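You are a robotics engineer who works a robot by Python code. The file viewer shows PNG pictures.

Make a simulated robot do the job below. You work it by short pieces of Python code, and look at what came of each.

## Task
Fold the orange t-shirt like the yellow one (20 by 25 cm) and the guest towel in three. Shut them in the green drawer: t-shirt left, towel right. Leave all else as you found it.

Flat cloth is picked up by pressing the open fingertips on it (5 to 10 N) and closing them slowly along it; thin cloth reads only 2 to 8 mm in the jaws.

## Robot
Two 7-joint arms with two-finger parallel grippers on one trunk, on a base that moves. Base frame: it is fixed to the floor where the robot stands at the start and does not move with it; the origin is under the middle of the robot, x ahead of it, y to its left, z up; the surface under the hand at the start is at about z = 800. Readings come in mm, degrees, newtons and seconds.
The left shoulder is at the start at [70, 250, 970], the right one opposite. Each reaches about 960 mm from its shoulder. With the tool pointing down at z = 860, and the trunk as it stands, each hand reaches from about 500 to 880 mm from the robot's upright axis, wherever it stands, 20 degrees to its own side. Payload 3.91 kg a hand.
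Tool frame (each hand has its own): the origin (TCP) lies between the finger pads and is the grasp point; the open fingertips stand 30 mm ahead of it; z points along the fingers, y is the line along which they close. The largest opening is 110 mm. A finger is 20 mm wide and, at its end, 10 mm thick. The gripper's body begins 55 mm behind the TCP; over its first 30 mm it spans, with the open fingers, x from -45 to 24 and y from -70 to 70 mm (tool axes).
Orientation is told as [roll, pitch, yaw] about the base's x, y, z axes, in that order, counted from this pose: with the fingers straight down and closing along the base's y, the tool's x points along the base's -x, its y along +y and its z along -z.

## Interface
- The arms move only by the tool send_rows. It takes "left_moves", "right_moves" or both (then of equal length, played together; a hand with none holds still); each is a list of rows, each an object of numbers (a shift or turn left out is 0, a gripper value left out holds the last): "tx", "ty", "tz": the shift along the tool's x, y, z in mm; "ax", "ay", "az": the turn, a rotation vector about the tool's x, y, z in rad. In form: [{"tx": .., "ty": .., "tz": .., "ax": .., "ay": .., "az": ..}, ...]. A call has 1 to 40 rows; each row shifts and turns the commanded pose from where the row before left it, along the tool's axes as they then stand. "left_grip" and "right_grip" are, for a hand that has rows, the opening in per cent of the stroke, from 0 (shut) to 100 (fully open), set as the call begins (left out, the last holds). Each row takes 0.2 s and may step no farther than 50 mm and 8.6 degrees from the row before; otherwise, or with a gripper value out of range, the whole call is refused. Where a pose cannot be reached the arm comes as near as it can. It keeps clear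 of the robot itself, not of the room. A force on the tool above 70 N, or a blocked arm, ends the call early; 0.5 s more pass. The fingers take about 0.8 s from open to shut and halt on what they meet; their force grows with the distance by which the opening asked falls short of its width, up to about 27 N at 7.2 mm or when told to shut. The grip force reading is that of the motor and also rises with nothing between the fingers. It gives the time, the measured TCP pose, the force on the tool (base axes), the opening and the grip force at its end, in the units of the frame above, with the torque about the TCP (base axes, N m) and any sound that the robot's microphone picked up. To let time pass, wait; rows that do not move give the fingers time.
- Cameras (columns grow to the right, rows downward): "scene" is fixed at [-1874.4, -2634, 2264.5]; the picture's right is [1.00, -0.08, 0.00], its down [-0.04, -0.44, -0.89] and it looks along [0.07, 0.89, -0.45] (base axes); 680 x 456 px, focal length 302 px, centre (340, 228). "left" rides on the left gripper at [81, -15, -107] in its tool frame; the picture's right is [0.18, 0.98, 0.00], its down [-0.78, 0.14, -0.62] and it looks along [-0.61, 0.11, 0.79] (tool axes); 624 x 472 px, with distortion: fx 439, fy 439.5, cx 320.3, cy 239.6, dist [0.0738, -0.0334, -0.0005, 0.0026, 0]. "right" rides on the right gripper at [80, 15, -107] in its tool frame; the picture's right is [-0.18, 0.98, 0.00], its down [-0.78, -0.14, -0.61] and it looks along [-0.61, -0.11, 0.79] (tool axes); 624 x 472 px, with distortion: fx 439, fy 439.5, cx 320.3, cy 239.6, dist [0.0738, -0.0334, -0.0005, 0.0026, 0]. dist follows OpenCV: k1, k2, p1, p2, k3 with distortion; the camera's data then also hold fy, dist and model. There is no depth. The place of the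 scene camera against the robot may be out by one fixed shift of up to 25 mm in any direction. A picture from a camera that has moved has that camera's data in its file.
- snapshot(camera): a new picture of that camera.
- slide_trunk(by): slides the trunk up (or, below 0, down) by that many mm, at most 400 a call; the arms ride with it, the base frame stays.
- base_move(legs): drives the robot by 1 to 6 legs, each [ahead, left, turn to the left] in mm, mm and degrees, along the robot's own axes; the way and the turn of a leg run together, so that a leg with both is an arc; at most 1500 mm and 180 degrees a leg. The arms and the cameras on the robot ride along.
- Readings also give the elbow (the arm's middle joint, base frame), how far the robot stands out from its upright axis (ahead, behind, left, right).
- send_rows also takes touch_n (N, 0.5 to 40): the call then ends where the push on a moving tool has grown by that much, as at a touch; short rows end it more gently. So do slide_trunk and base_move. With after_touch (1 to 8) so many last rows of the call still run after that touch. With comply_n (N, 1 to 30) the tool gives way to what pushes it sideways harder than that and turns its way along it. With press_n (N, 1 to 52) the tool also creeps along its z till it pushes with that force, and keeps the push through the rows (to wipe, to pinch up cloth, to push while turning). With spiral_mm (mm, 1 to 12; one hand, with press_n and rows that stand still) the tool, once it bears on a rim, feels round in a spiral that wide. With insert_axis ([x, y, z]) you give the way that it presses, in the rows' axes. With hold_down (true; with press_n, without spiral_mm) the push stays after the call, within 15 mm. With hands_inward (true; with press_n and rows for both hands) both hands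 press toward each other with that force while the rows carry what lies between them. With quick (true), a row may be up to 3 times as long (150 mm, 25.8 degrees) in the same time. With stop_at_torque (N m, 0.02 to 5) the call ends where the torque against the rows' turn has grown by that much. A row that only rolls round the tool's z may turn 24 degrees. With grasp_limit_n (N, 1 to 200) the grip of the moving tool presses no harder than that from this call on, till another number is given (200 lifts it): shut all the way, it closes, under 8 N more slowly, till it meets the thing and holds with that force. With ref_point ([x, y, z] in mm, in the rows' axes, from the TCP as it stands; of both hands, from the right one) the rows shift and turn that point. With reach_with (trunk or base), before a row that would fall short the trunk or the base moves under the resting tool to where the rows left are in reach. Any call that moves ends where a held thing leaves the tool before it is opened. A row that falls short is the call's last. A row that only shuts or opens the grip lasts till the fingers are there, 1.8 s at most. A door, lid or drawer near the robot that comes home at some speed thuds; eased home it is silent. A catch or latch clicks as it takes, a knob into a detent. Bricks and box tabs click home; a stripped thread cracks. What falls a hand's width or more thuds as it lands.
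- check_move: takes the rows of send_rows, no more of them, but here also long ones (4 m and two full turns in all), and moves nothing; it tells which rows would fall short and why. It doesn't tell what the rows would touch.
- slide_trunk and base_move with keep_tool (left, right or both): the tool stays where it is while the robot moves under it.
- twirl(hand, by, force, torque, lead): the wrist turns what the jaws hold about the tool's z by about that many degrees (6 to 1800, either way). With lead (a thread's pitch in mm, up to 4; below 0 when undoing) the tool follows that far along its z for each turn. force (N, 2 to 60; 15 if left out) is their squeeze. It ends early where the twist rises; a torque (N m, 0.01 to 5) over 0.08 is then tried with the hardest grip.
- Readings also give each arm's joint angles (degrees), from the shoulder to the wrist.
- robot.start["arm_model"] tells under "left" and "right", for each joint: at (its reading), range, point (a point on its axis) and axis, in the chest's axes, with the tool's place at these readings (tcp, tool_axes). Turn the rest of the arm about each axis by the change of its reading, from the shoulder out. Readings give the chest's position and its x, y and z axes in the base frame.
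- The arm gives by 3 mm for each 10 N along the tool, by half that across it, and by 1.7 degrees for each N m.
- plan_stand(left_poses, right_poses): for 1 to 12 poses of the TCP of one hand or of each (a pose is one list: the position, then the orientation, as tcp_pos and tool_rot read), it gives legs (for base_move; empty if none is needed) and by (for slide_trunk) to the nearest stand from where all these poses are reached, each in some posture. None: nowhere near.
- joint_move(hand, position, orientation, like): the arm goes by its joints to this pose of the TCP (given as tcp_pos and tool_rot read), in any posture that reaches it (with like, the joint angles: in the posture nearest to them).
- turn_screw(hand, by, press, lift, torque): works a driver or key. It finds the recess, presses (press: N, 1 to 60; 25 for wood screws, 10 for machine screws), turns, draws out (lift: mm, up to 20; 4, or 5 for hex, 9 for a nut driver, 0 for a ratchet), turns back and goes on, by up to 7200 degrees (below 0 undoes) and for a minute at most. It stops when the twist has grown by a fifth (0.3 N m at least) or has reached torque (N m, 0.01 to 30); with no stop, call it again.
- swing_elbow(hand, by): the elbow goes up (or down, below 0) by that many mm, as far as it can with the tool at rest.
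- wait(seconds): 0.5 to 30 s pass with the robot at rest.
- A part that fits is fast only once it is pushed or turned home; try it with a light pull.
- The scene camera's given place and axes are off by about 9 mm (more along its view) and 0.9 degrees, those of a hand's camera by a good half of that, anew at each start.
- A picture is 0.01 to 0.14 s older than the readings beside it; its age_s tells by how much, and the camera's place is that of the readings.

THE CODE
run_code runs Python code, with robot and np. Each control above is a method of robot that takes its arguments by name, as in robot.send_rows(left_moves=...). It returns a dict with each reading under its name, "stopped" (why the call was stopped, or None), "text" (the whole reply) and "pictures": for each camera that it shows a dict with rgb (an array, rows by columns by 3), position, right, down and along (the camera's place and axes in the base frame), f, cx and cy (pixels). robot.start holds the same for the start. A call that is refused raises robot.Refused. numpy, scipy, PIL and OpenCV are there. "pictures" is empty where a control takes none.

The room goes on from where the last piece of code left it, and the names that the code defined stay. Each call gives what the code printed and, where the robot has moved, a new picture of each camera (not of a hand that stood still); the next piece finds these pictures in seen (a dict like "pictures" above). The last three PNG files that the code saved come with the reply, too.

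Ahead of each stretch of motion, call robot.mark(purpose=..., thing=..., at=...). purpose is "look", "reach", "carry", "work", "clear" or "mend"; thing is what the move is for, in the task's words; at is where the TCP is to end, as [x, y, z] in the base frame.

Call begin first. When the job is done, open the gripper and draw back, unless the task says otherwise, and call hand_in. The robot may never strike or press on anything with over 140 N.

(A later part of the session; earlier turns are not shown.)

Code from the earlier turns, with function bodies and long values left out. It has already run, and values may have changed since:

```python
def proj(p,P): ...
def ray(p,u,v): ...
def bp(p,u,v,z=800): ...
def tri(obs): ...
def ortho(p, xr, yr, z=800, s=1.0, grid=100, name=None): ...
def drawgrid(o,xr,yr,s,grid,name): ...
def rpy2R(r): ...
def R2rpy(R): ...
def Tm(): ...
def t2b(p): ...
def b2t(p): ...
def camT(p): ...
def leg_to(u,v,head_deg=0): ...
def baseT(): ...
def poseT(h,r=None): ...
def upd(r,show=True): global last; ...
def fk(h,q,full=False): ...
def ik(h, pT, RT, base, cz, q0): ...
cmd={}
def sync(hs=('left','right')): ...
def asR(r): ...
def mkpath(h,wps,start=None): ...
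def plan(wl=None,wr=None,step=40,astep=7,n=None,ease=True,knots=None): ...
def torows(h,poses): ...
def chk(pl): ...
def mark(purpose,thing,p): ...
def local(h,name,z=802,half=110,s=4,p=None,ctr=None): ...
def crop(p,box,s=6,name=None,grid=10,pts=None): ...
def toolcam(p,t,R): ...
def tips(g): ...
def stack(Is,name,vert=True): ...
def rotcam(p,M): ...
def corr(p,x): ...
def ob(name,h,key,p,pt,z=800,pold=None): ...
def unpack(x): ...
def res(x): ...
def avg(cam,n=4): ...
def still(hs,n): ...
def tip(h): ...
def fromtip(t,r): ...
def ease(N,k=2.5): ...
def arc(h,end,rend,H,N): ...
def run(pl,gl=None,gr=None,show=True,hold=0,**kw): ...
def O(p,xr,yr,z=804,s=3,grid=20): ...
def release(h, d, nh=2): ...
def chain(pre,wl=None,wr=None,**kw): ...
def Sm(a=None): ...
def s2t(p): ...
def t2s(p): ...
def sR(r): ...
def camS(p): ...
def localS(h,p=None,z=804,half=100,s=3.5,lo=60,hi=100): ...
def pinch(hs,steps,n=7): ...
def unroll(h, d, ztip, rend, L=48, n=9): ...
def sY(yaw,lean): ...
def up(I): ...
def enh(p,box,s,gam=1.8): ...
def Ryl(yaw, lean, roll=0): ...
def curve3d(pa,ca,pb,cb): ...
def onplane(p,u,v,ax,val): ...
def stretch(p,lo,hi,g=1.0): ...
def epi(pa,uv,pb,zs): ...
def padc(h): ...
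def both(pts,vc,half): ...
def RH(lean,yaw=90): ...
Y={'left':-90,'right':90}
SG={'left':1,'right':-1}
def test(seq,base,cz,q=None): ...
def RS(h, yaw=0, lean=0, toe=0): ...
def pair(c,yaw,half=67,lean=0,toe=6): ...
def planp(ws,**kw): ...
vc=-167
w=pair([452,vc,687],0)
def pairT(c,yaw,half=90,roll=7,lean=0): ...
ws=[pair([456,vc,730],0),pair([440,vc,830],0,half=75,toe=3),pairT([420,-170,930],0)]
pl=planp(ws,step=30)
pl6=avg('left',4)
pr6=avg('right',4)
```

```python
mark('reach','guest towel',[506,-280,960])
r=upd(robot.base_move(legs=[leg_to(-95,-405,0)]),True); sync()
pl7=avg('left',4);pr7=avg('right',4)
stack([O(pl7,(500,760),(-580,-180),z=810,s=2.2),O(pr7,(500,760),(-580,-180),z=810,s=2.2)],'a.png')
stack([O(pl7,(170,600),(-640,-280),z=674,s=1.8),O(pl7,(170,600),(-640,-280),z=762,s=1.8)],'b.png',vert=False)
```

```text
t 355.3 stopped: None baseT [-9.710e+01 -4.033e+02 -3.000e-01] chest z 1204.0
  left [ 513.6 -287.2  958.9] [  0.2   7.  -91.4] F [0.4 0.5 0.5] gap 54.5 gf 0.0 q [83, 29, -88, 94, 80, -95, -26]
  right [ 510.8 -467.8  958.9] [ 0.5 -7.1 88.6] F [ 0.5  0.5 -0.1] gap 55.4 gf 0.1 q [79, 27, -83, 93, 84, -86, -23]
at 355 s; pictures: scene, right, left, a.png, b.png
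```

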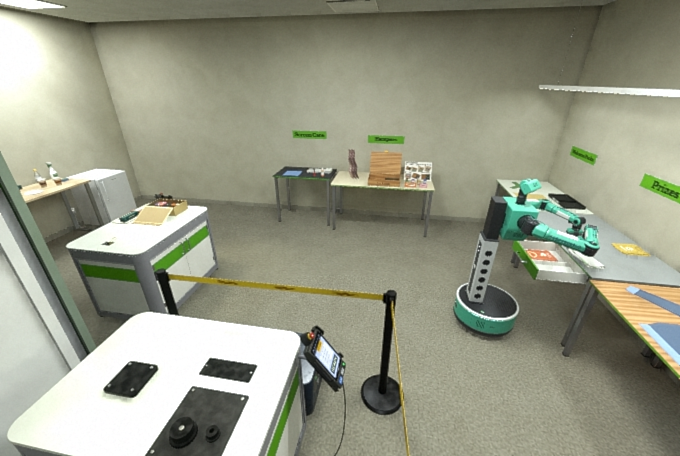

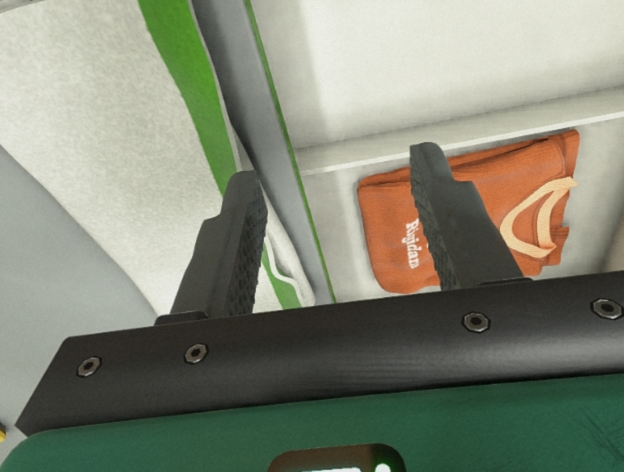

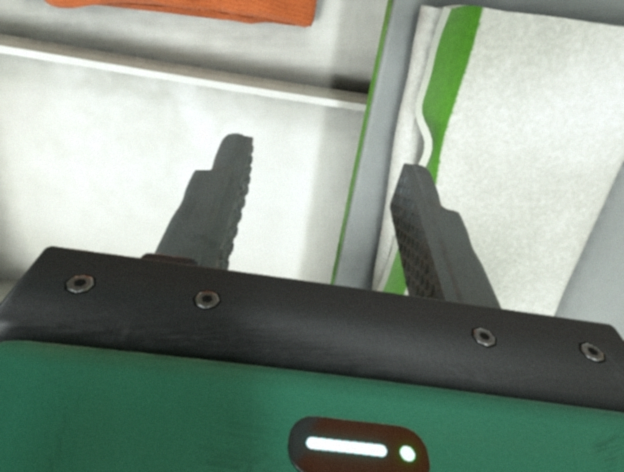

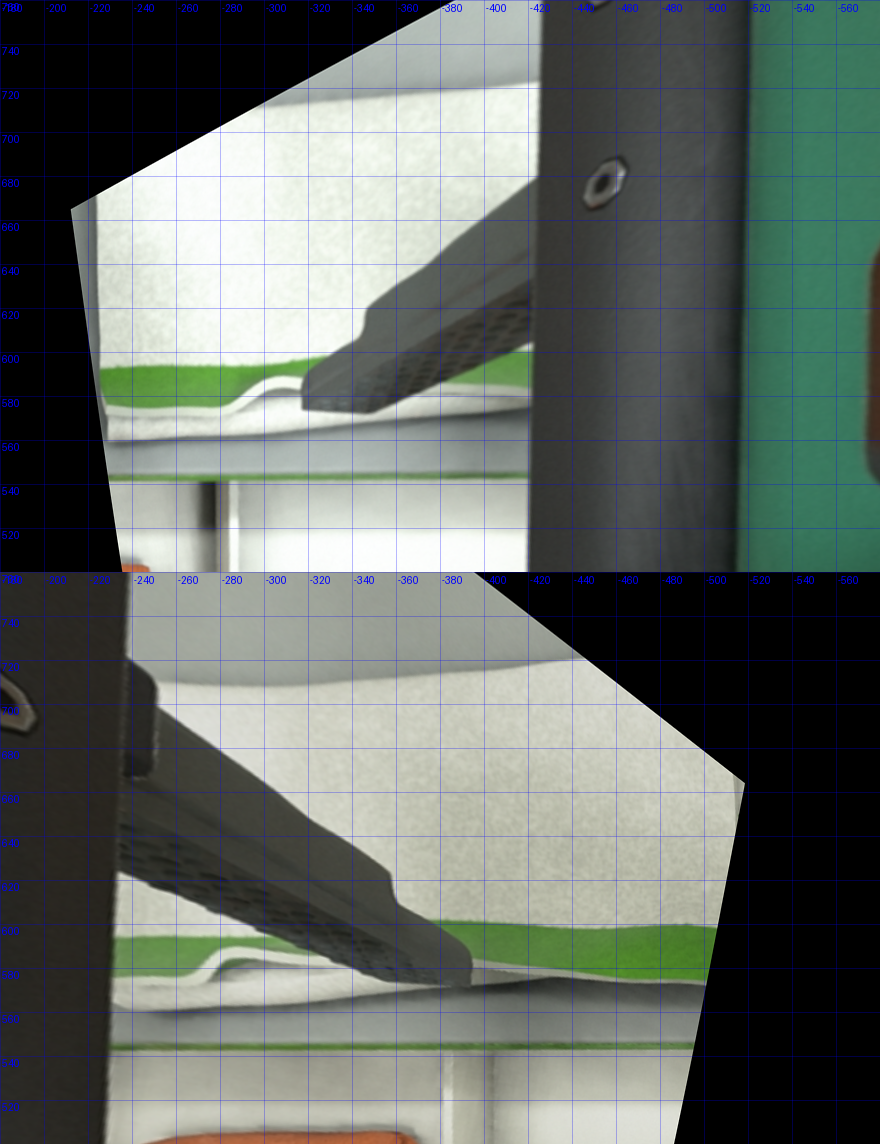

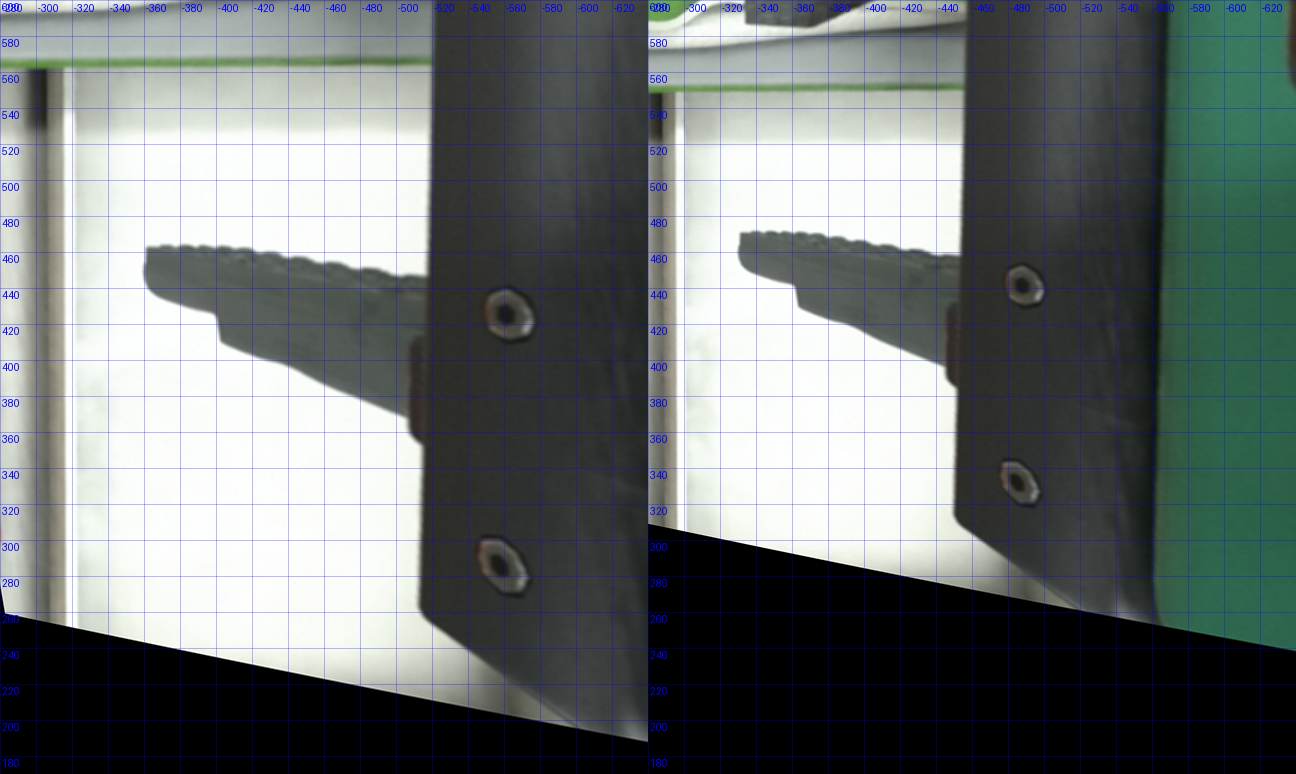

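```python
SA=0
ws=[pairT([590,-371,885],2),pairT([617,-371,845],3),pairT([619,-371,814],3)]
mark('reach','guest towel',ws[-1]['left'][0])
pl=planp(ws,step=22); c=chk(pl)
if 'every row' in c['text']:
    run(pl,gl=40,gr=40,show=False)
    r=run(still(Y,6),press_n=8)
    for h in Y: print(h,tip(h).round(1))
```

```text
check: every row is in reach
t 359.1 stopped: None baseT [-9.720e+01 -4.032e+02 -3.000e-01] chest z 1204.3
  left [ 614.2 -283.3  844.1] [  0.1   7.  -86.9] F [1.1 0.2 8.5] gap 43.2 gf 0.1 q [76, 18, -91, 64, 75, -84, -39]
  right [ 623.8 -462.4  838.5] [-0.2 -7.  92.9] F [0.4 0.1 6.3] gap 44.3 gf 0.0 q [73, 14, -86, 59, 81, -76, -48]
left [ 614.  -279.6  814.3]
right [ 623.7 -458.8  808.7]
at 359 s; pictures: scene, right, left
```

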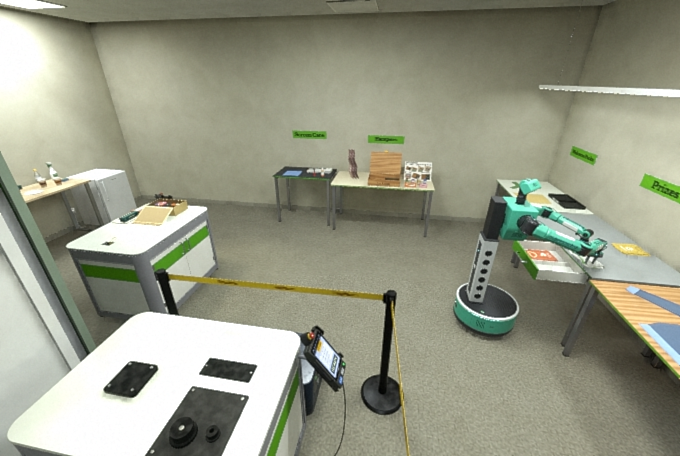

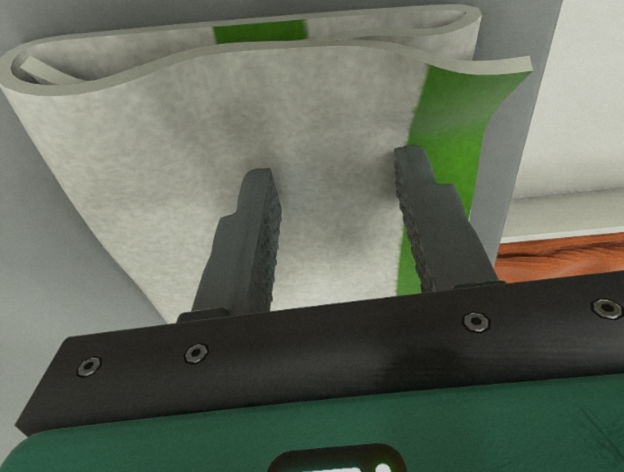

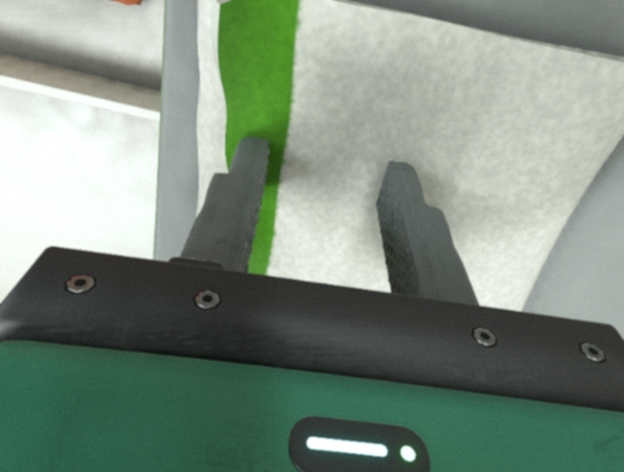

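```python
for i,g in enumerate([34,28,22,16,0]):
    lastone=g==0
    r=run(still(Y,4 if lastone else 2),gl=g,gr=g,press_n=8,show=lastone)
for h in Y: print(h,tip(h).round(1))
```

```text
note: ['stopped in row 1 (right hand): the held thing left the tool; the commanded pose is now the measured one']
t 364.9 stopped: None baseT [-9.720e+01 -4.032e+02 -3.000e-01] chest z 1204.2
  left [ 613.7 -283.3  843.9] [  0.1   6.7 -86.9] F [ 0.6 -0.2  8.4] gap 9.2 gf 26.8 q [75, 18, -91, 64, 75, -84, -39]
  right [ 623.3 -460.7  838.6] [-0.4 -7.2 93.6] F [-0.3 -0.9  7.5] gap 9.7 gf 26.8 q [73, 14, -86, 59, 80, -76, -49]
left [ 613.5 -279.8  814.1]
right [ 623.3 -457.   808.8]
at 365 s; pictures: scene, right, left
```

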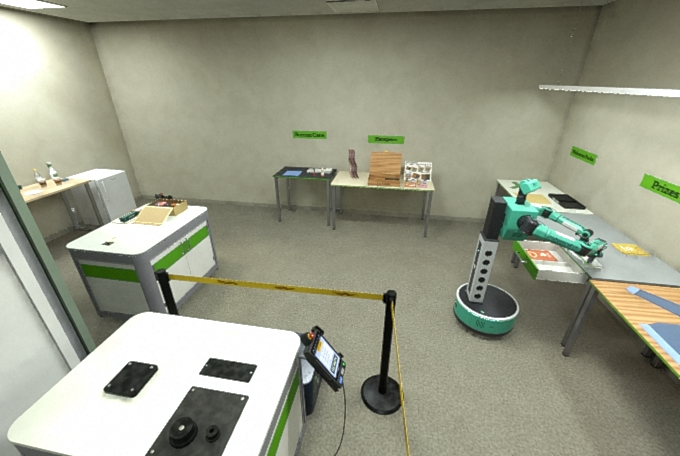

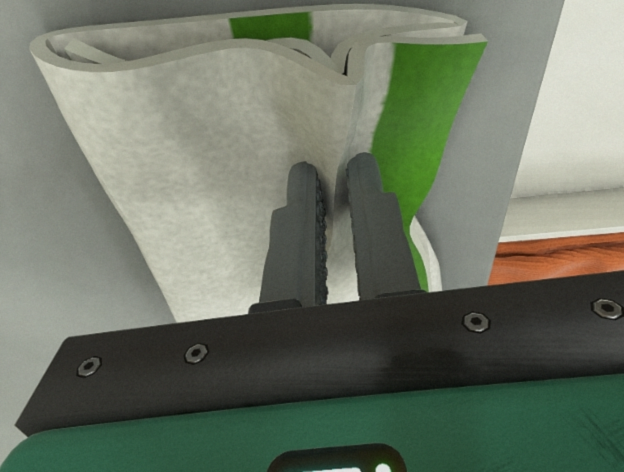

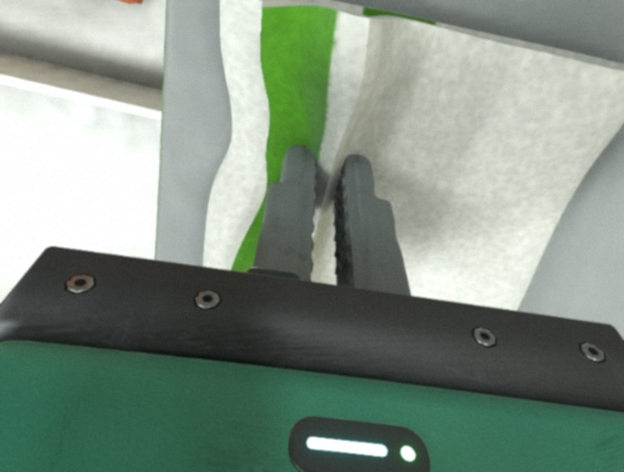

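```python
sync()
mark('carry','guest towel',[600,-283,960])
pl=planp([pairT([618,-368.5,850],3,half=88.5)],step=10)
r=run(pl,gl=0,gr=0)
pl8=avg('left',4);pr8=avg('right',4)
crop(stretch(pr8,40,220),(20,0,520,260),s=2,name='a.png',grid=0)
```

```text
t 366.4 stopped: None baseT [-9.710e+01 -4.031e+02 -3.000e-01] chest z 1204.1
  left [ 614.2 -283.1  876.5] [ -0.1   6.8 -87. ] F [ 0.7 -0.4  0.4] gap 8.9 gf 27.1 q [78, 19, -89, 67, 76, -88, -38]
  right [ 624.1 -460.4  875.3] [ 0.2 -7.1 92.7] F [ 0.4  1.2 -0.3] gap 9.2 gf 25.9 q [75, 15, -84, 62, 81, -80, -47]
at 366 s; pictures: scene, right, left, a.png
```

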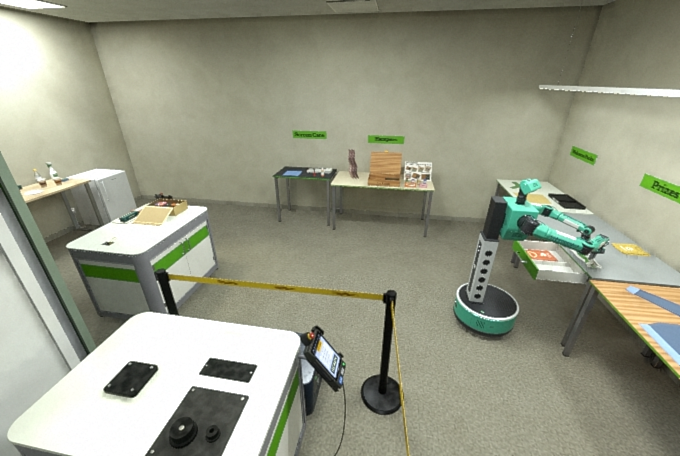

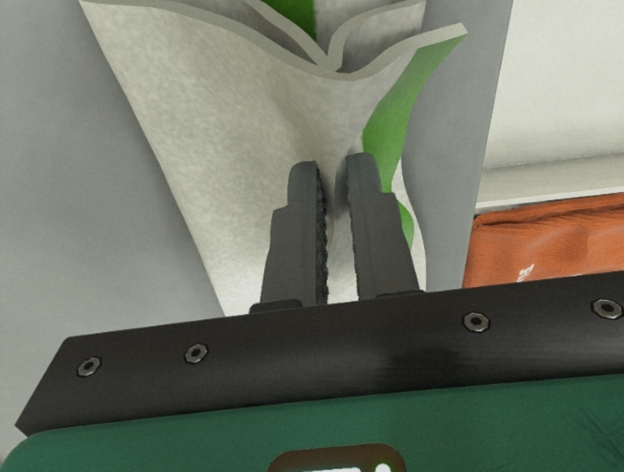

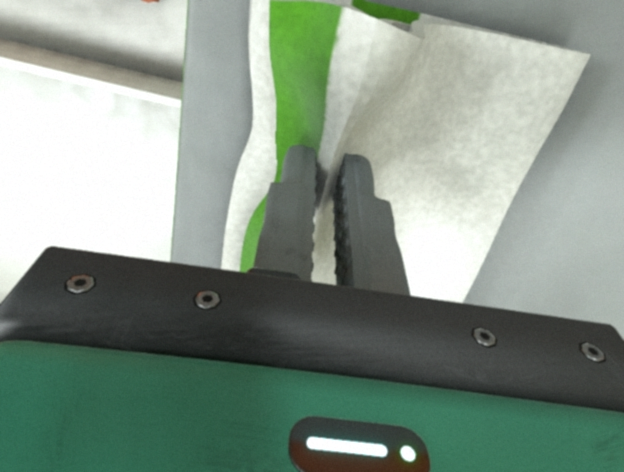

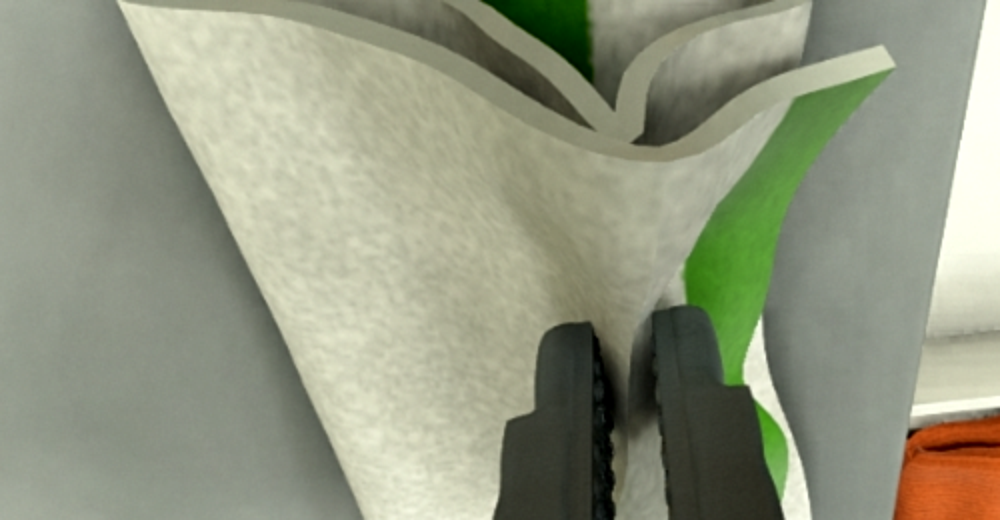

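```python
crop(stretch(pl8,120,255),(190,0,620,310),s=3,name='a.png',grid=20)
ps=avg('scene',10); crop(stretch(ps,100,255),(565,235,620,280),s=18,name='b.png',grid=0)
crop(stretch(pr8,20,200),(200,0,520,320),s=3,name='c.png',grid=20)
print(pl8['position'],pr8['position'])
```

```text
[ 596.32609046 -218.37560188  998.50211694] [ 621.49673147 -557.93135253  974.65890072]
at 366 s; pictures: a.png, b.png, c.png
```

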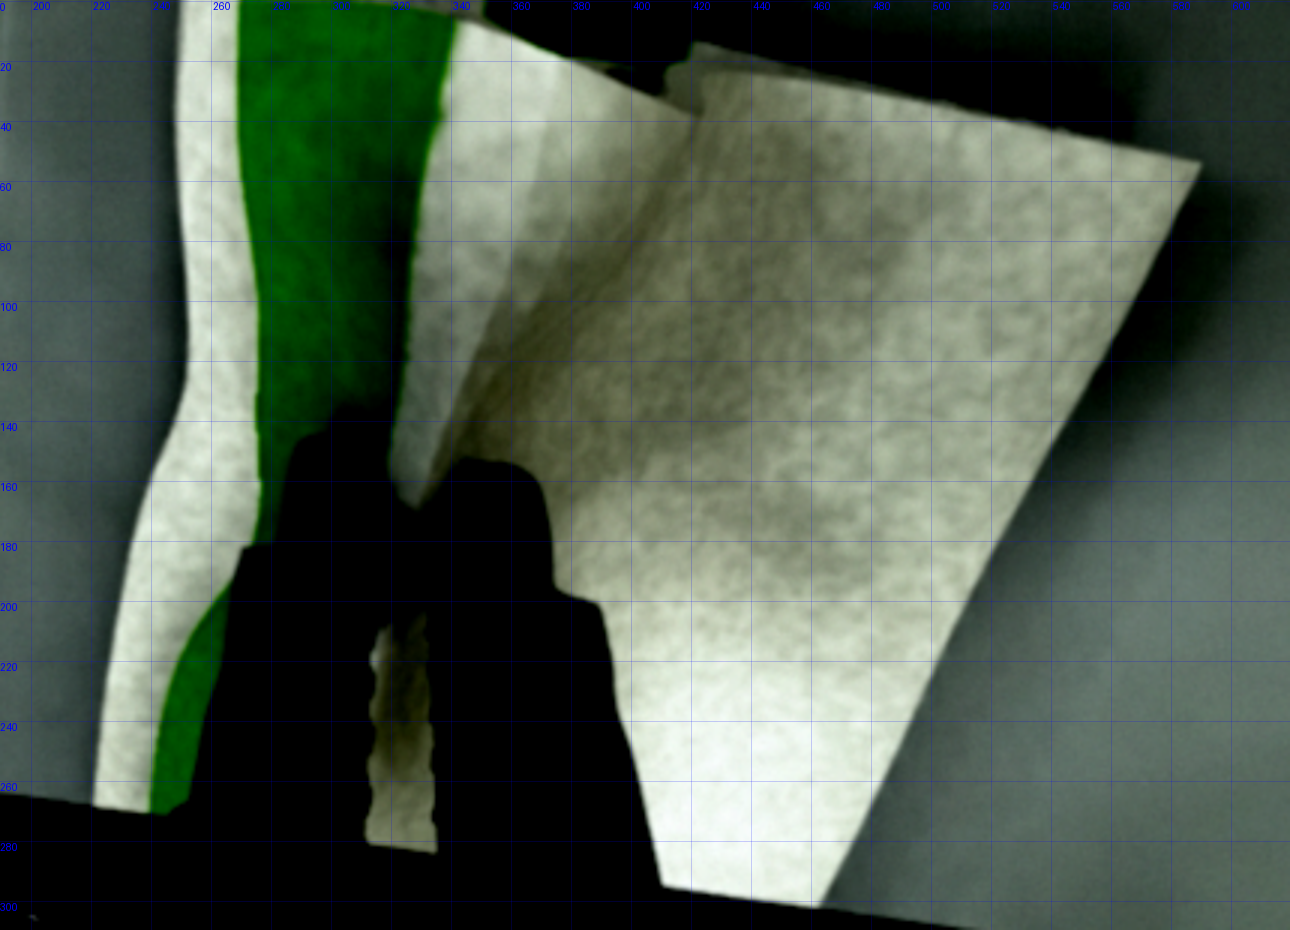

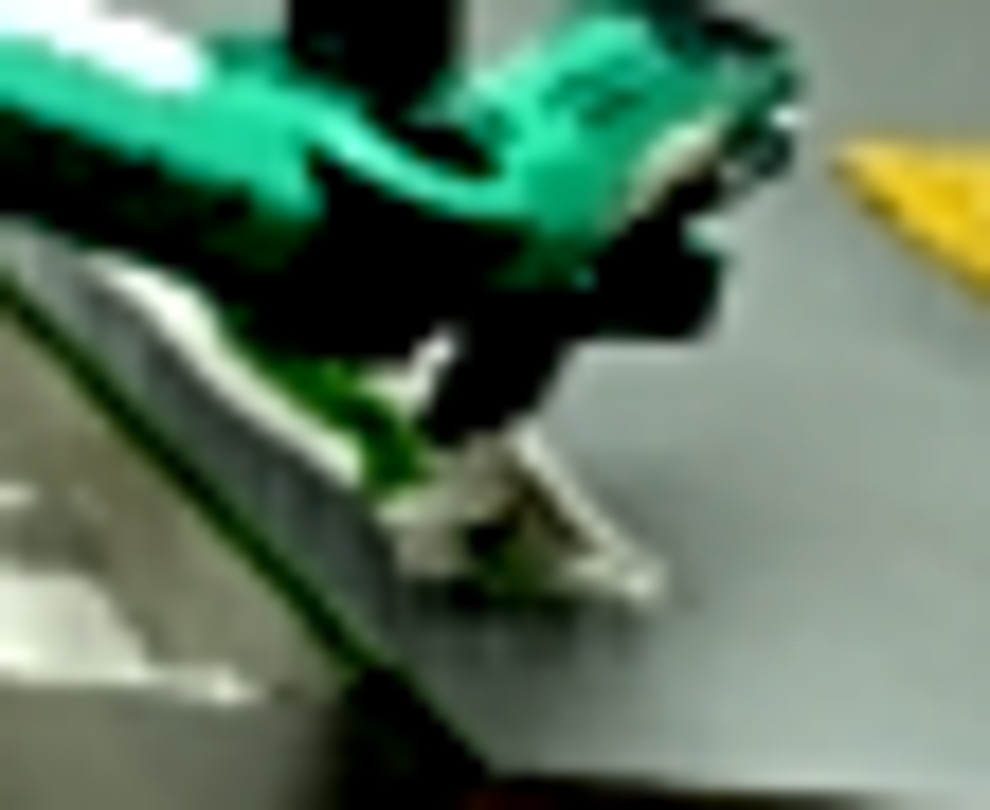

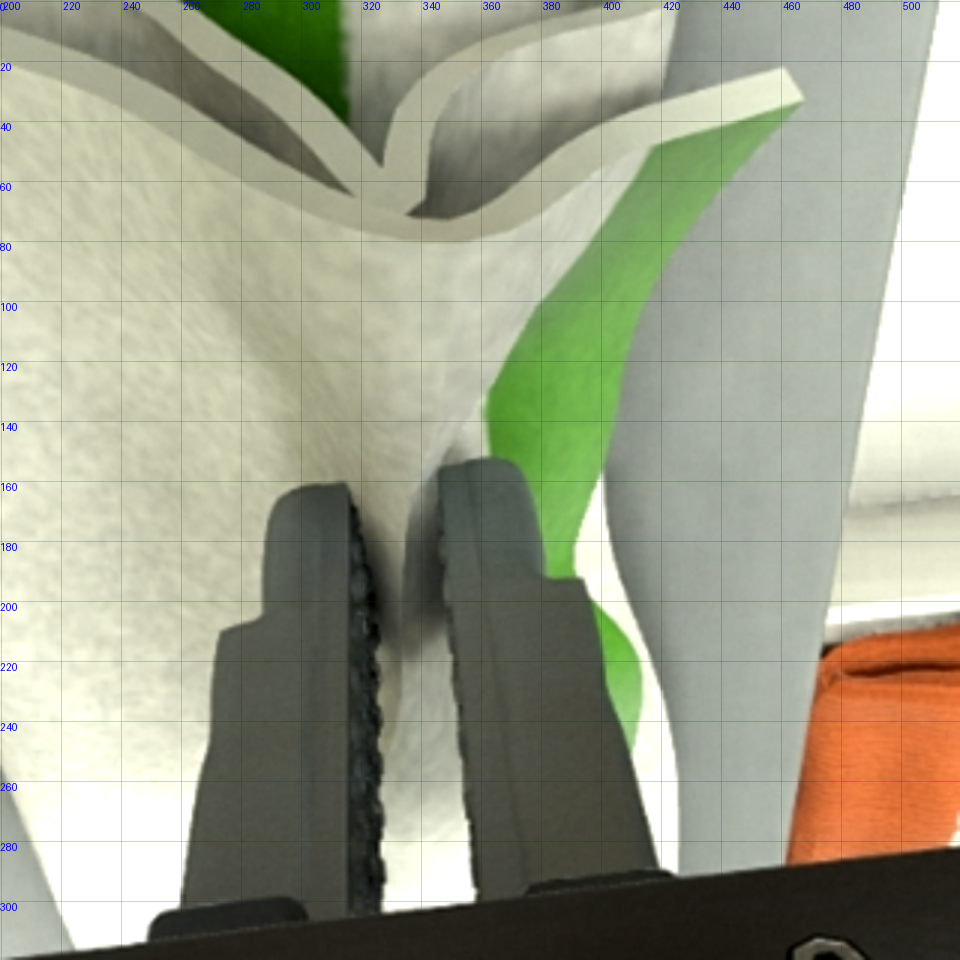

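```python
mark('mend','guest towel',[614,-283,845])
w=pairT([618.5,-368.5,815],3,half=88.5); w['right']=(w['right'][0]-[0,0,4],w['right'][1])
run(planp([w],step=10),show=False)
run(still(Y,3),press_n=3,show=False)
for g in [20,30,41]:
    r=run(still(Y,2),gl=g,gr=g,press_n=3,show=(g==41))
for h in Y: print(h,tip(h).round(1))
```

```text
t 371.4 stopped: None baseT [-9.720e+01 -4.032e+02 -3.000e-01] chest z 1204.0
  left [ 614.8 -283.8  846. ] [ -0.1   7.  -86.9] F [-0.   0.4  2.9] gap 44.8 gf 0.1 q [75, 18, -90, 64, 74, -86, -39]
  right [ 623.8 -461.1  839.7] [ 0.1 -6.9 92.8] F [-0.6  0.2  3. ] gap 45.1 gf 0.1 q [72, 14, -84, 59, 80, -78, -48]
left [ 614.6 -280.2  816.2]
right [ 623.6 -457.5  809.9]
at 371 s; pictures: scene, right, left
```

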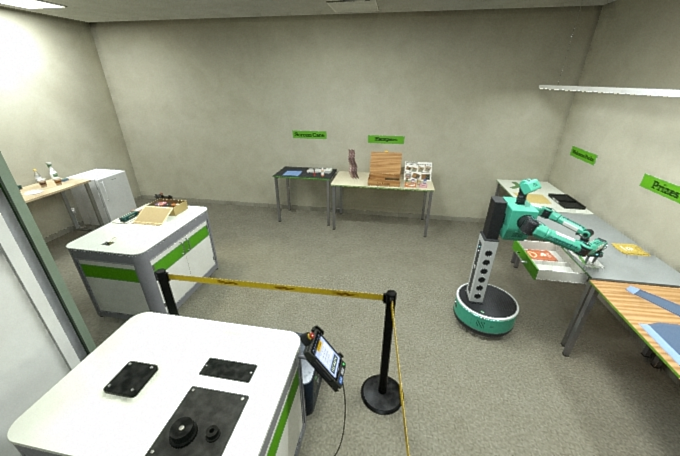

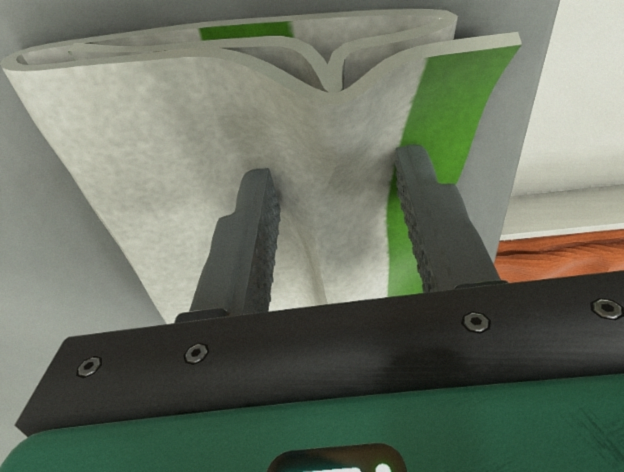

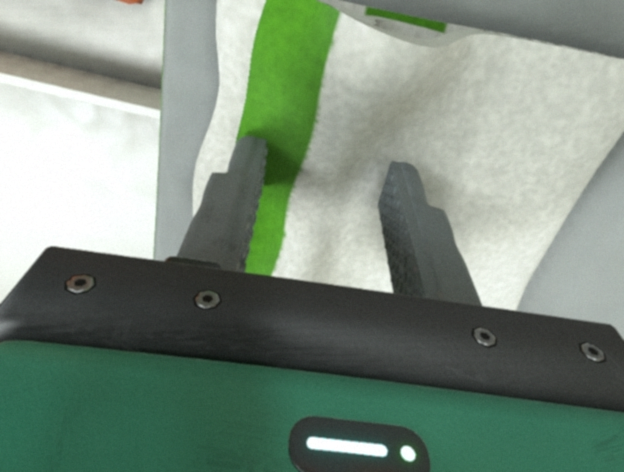

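```python
pl9=avg('left',4);pr9=avg('right',4)
crop(stretch(pr9,60,220),(0,0,560,320),s=2,name='a.png',grid=0)
crop(stretch(pl9,100,255),(140,0,624,310),s=2,name='b.png',grid=0)
stack([O(pl9,(530,740),(-400,-200),z=812,s=3),O(pr9,(530,740),(-540,-340),z=812,s=3)],'c.png',vert=False)
```

```text
at 371 s; pictures: a.png, b.png, c.png
```

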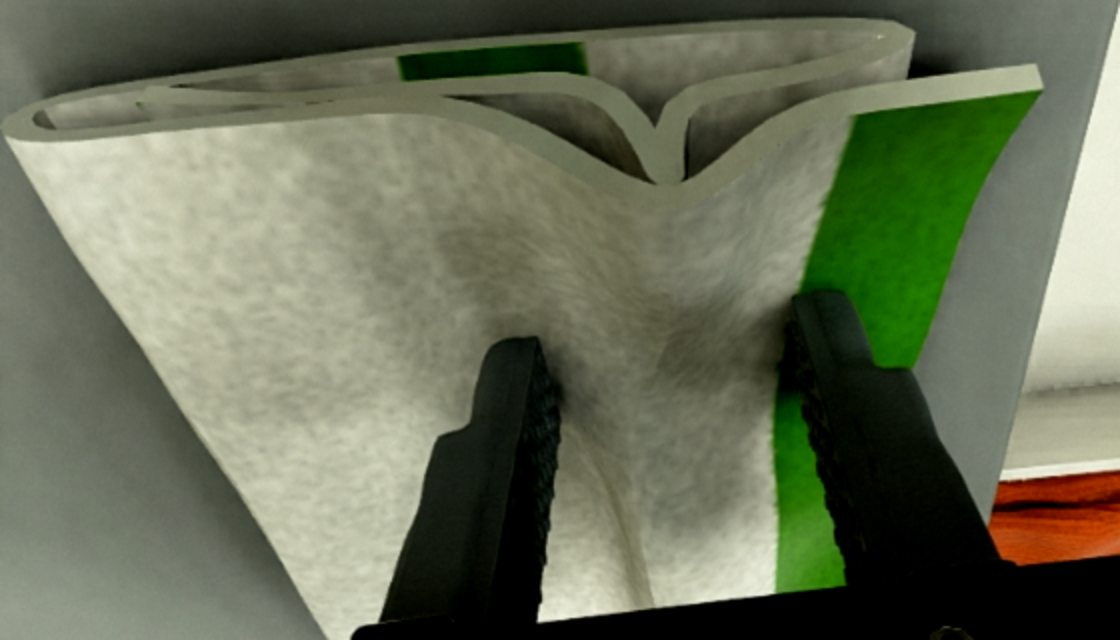

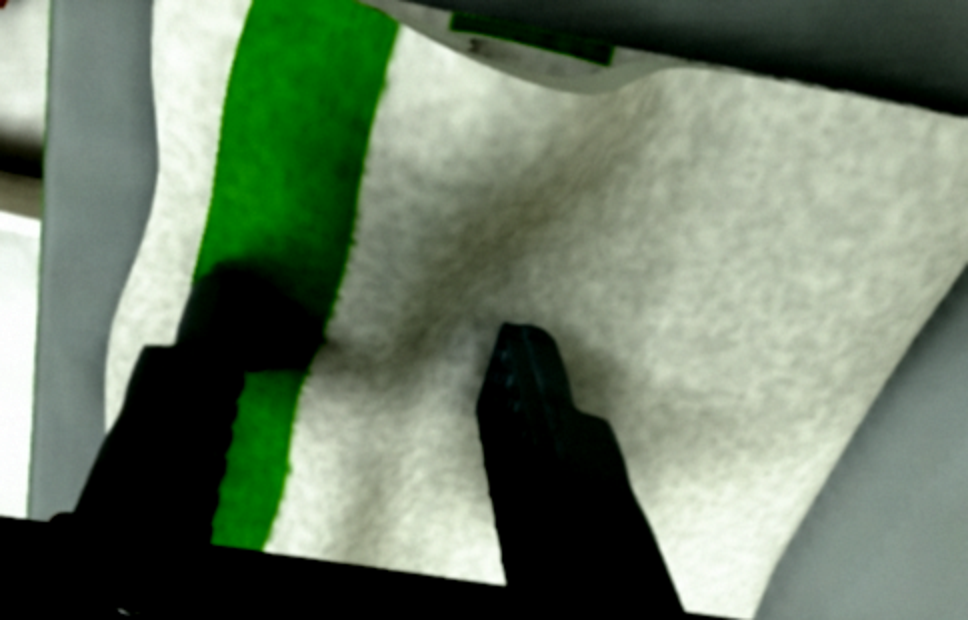

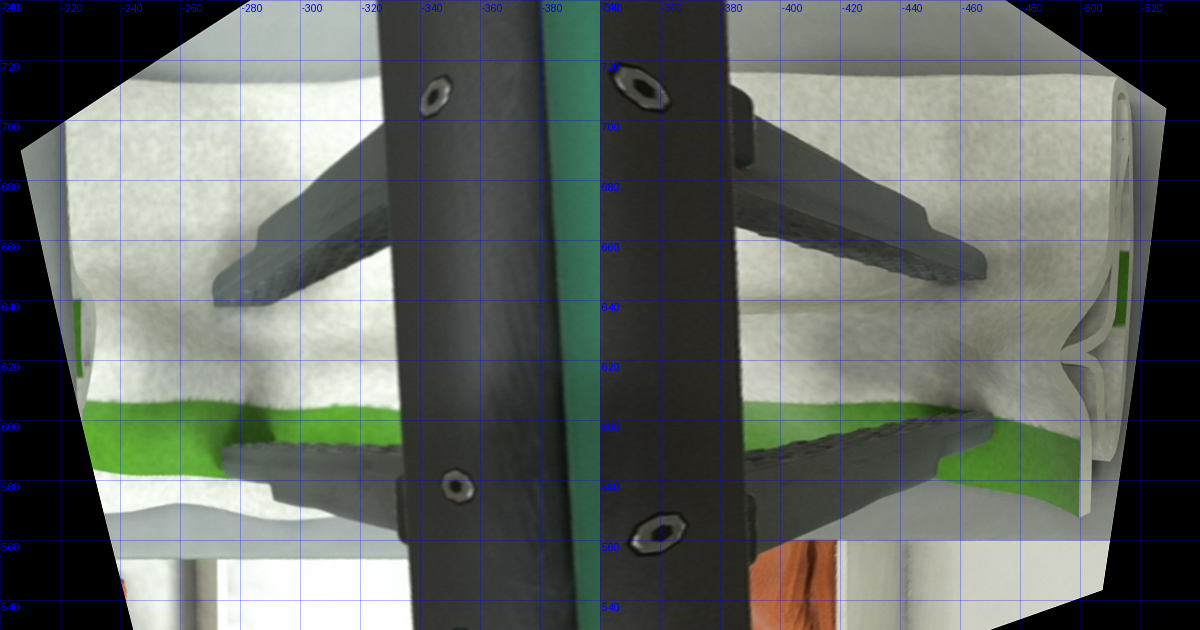

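```python
run(still(Y,3),press_n=7,show=False)
for g in [48,55]:
    r=run(still(Y,2),gl=g,gr=g,press_n=7,show=(g==55))
for h in Y: print(h,tip(h).round(1))
pl9=avg('left',3);pr9=avg('right',3)
stack([O(pl9,(530,740),(-400,-200),z=812,s=3),O(pr9,(530,740),(-540,-340),z=812,s=3)],'c.png',vert=False)
```

```text
t 374.0 stopped: None baseT [-9.720e+01 -4.032e+02 -3.000e-01] chest z 1204.2
  left [ 614.1 -283.3  843.6] [  0.1   6.8 -86.9] F [-0.4 -0.1  6.2] gap 60.2 gf 0.1 q [75, 18, -90, 64, 74, -85, -39]
  right [ 624.  -460.8  836.8] [ 0.1 -6.8 92.8] F [-2.1  0.   7.1] gap 59.9 gf 0.1 q [72, 13, -84, 58, 79, -77, -49]
left [ 613.9 -279.8  813.8]
right [ 623.8 -457.3  807. ]
at 374 s; pictures: scene, right, left, c.png
```

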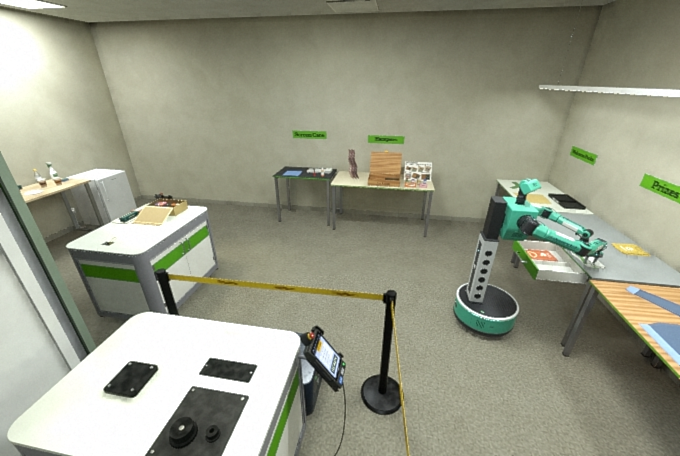

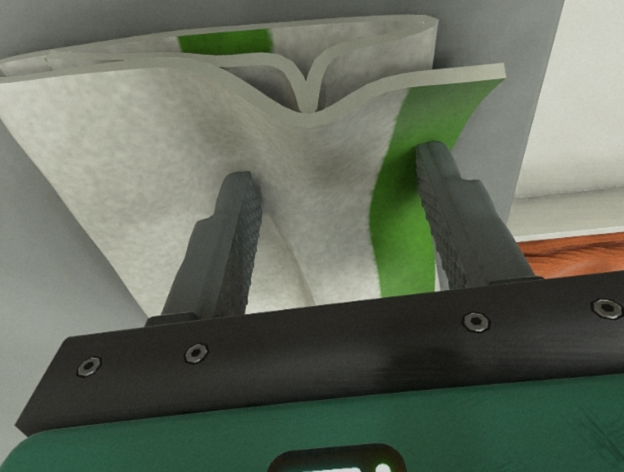

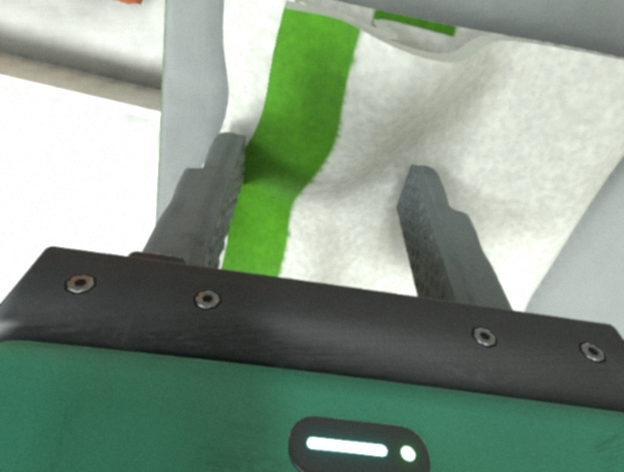

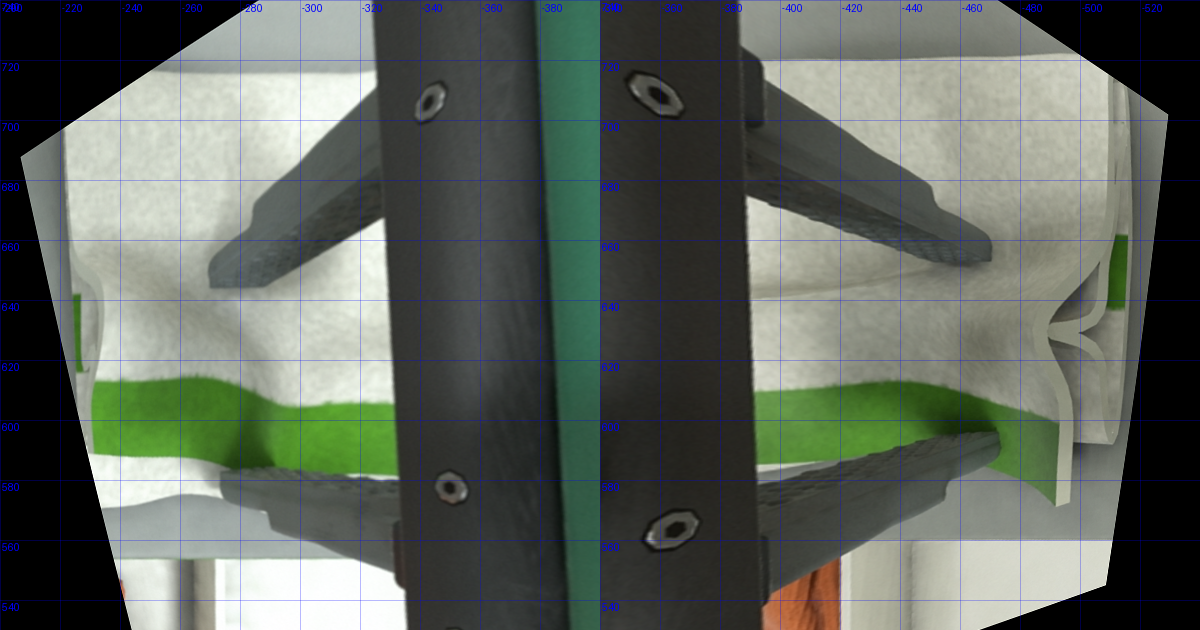

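```python
mark('work','guest towel',[548,-283,844])
D={'left':np.array([-66.,0,0]),'right':np.array([-76.,0,0])}
pl={h:[(cmd[h][0]+D[h]*s,cmd[h][1]) for s in ease(10)] for h in Y}
r=run(pl,press_n=6)
for h in Y: print(h,tip(h).round(1))
pl9=avg('left',3);pr9=avg('right',3)
stack([O(pl9,(460,670),(-400,-200),z=810,s=3),O(pr9,(460,670),(-540,-340),z=810,s=3)],'c.png',vert=False)
```

```text
t 376.5 stopped: None baseT [-9.720e+01 -4.032e+02 -3.000e-01] chest z 1204.3
  left [ 549.7 -283.6  842. ] [  0.3   6.7 -86.9] F [2.2 0.9 5.8] gap 60.5 gf 1.0 q [73, 24, -90, 81, 72, -87, -29]
  right [ 549.2 -460.2  836.2] [-0.3 -6.8 92.8] F [2.  0.3 6.1] gap 60.8 gf 0.8 q [70, 21, -85, 79, 75, -78, -36]
left [ 549.6 -280.1  812.2]
right [ 549.2 -456.7  806.4]
at 377 s; pictures: scene, right, left, c.png
```

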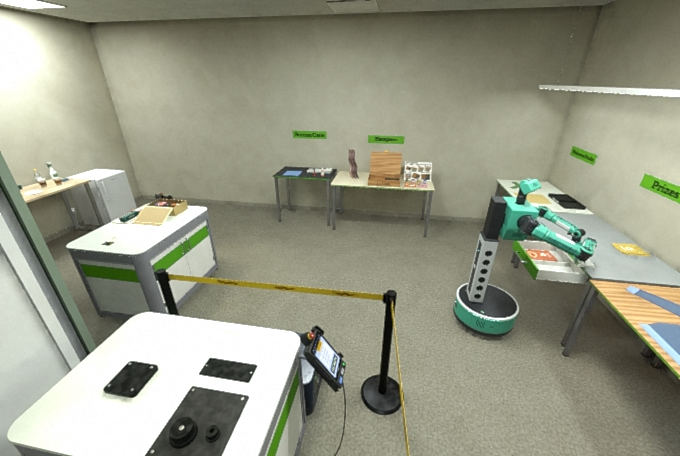

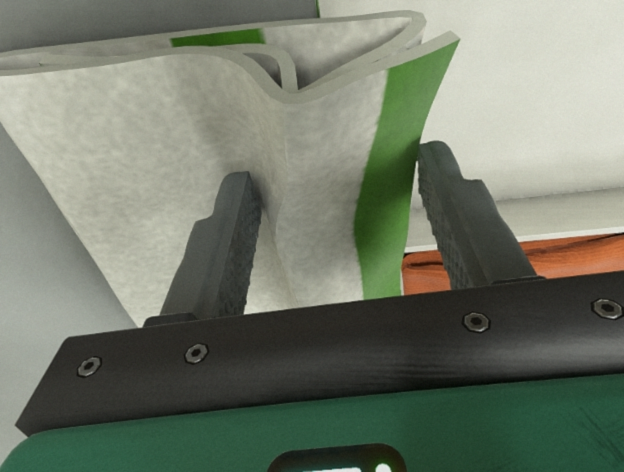

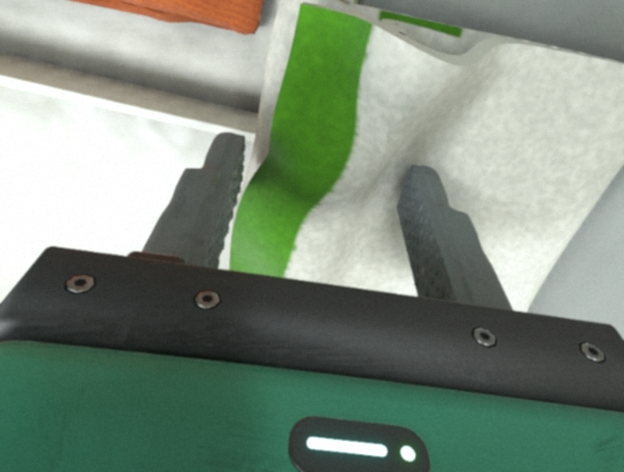

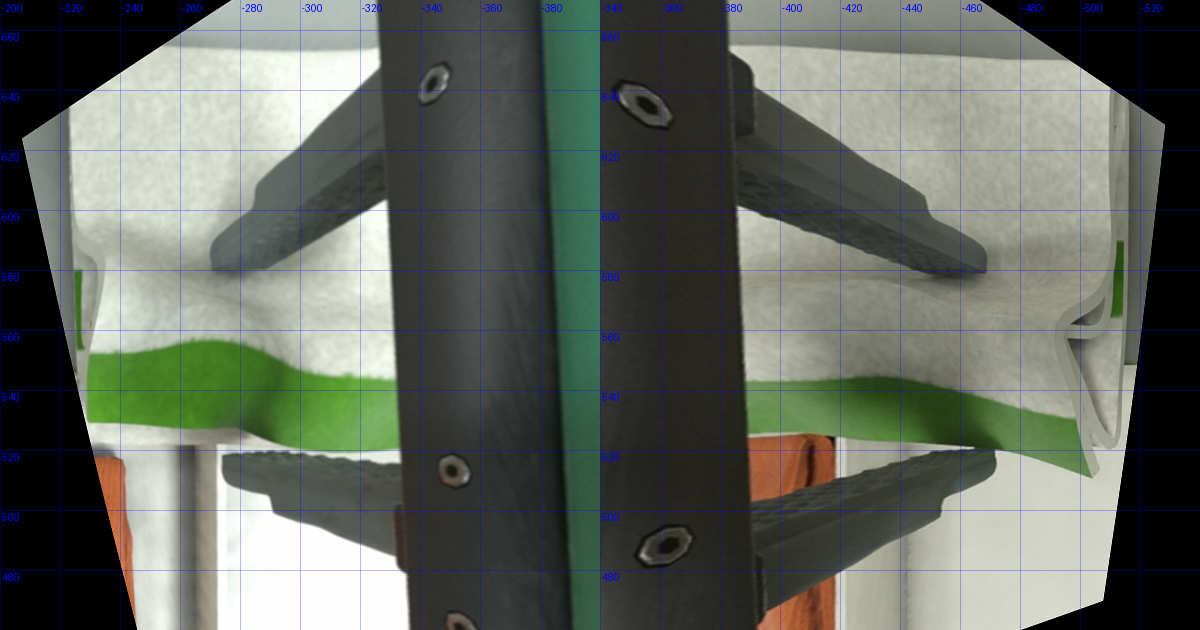

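```python
mark('mend','guest towel',[527,-283,843])
pl={h:[(cmd[h][0]+np.array([-23.,0,0])*s,cmd[h][1]) for s in ease(5)] for h in Y}
r=run(pl,press_n=5)
for h in Y: print(h,tip(h).round(1))
ps=avg('scene',8); crop(stretch(ps,60,255),(560,235,615,280),s=16,name='b.png',grid=0)
```

```text
t 378.3 stopped: None baseT [-9.710e+01 -4.031e+02 -3.000e-01] chest z 1204.2
  left [ 526.8 -283.6  842.4] [  0.2   6.7 -86.9] F [1.7 0.6 4.8] gap 60.5 gf 0.6 q [72, 26, -90, 86, 71, -87, -26]
  right [ 526.  -460.   836.5] [-0.2 -6.9 92.8] F [2.2 0.2 5.4] gap 60.8 gf 1.0 q [69, 23, -85, 84, 74, -78, -33]
left [ 526.7 -280.1  812.6]
right [ 525.9 -456.4  806.7]
at 379 s; pictures: scene, right, left, b.png
```

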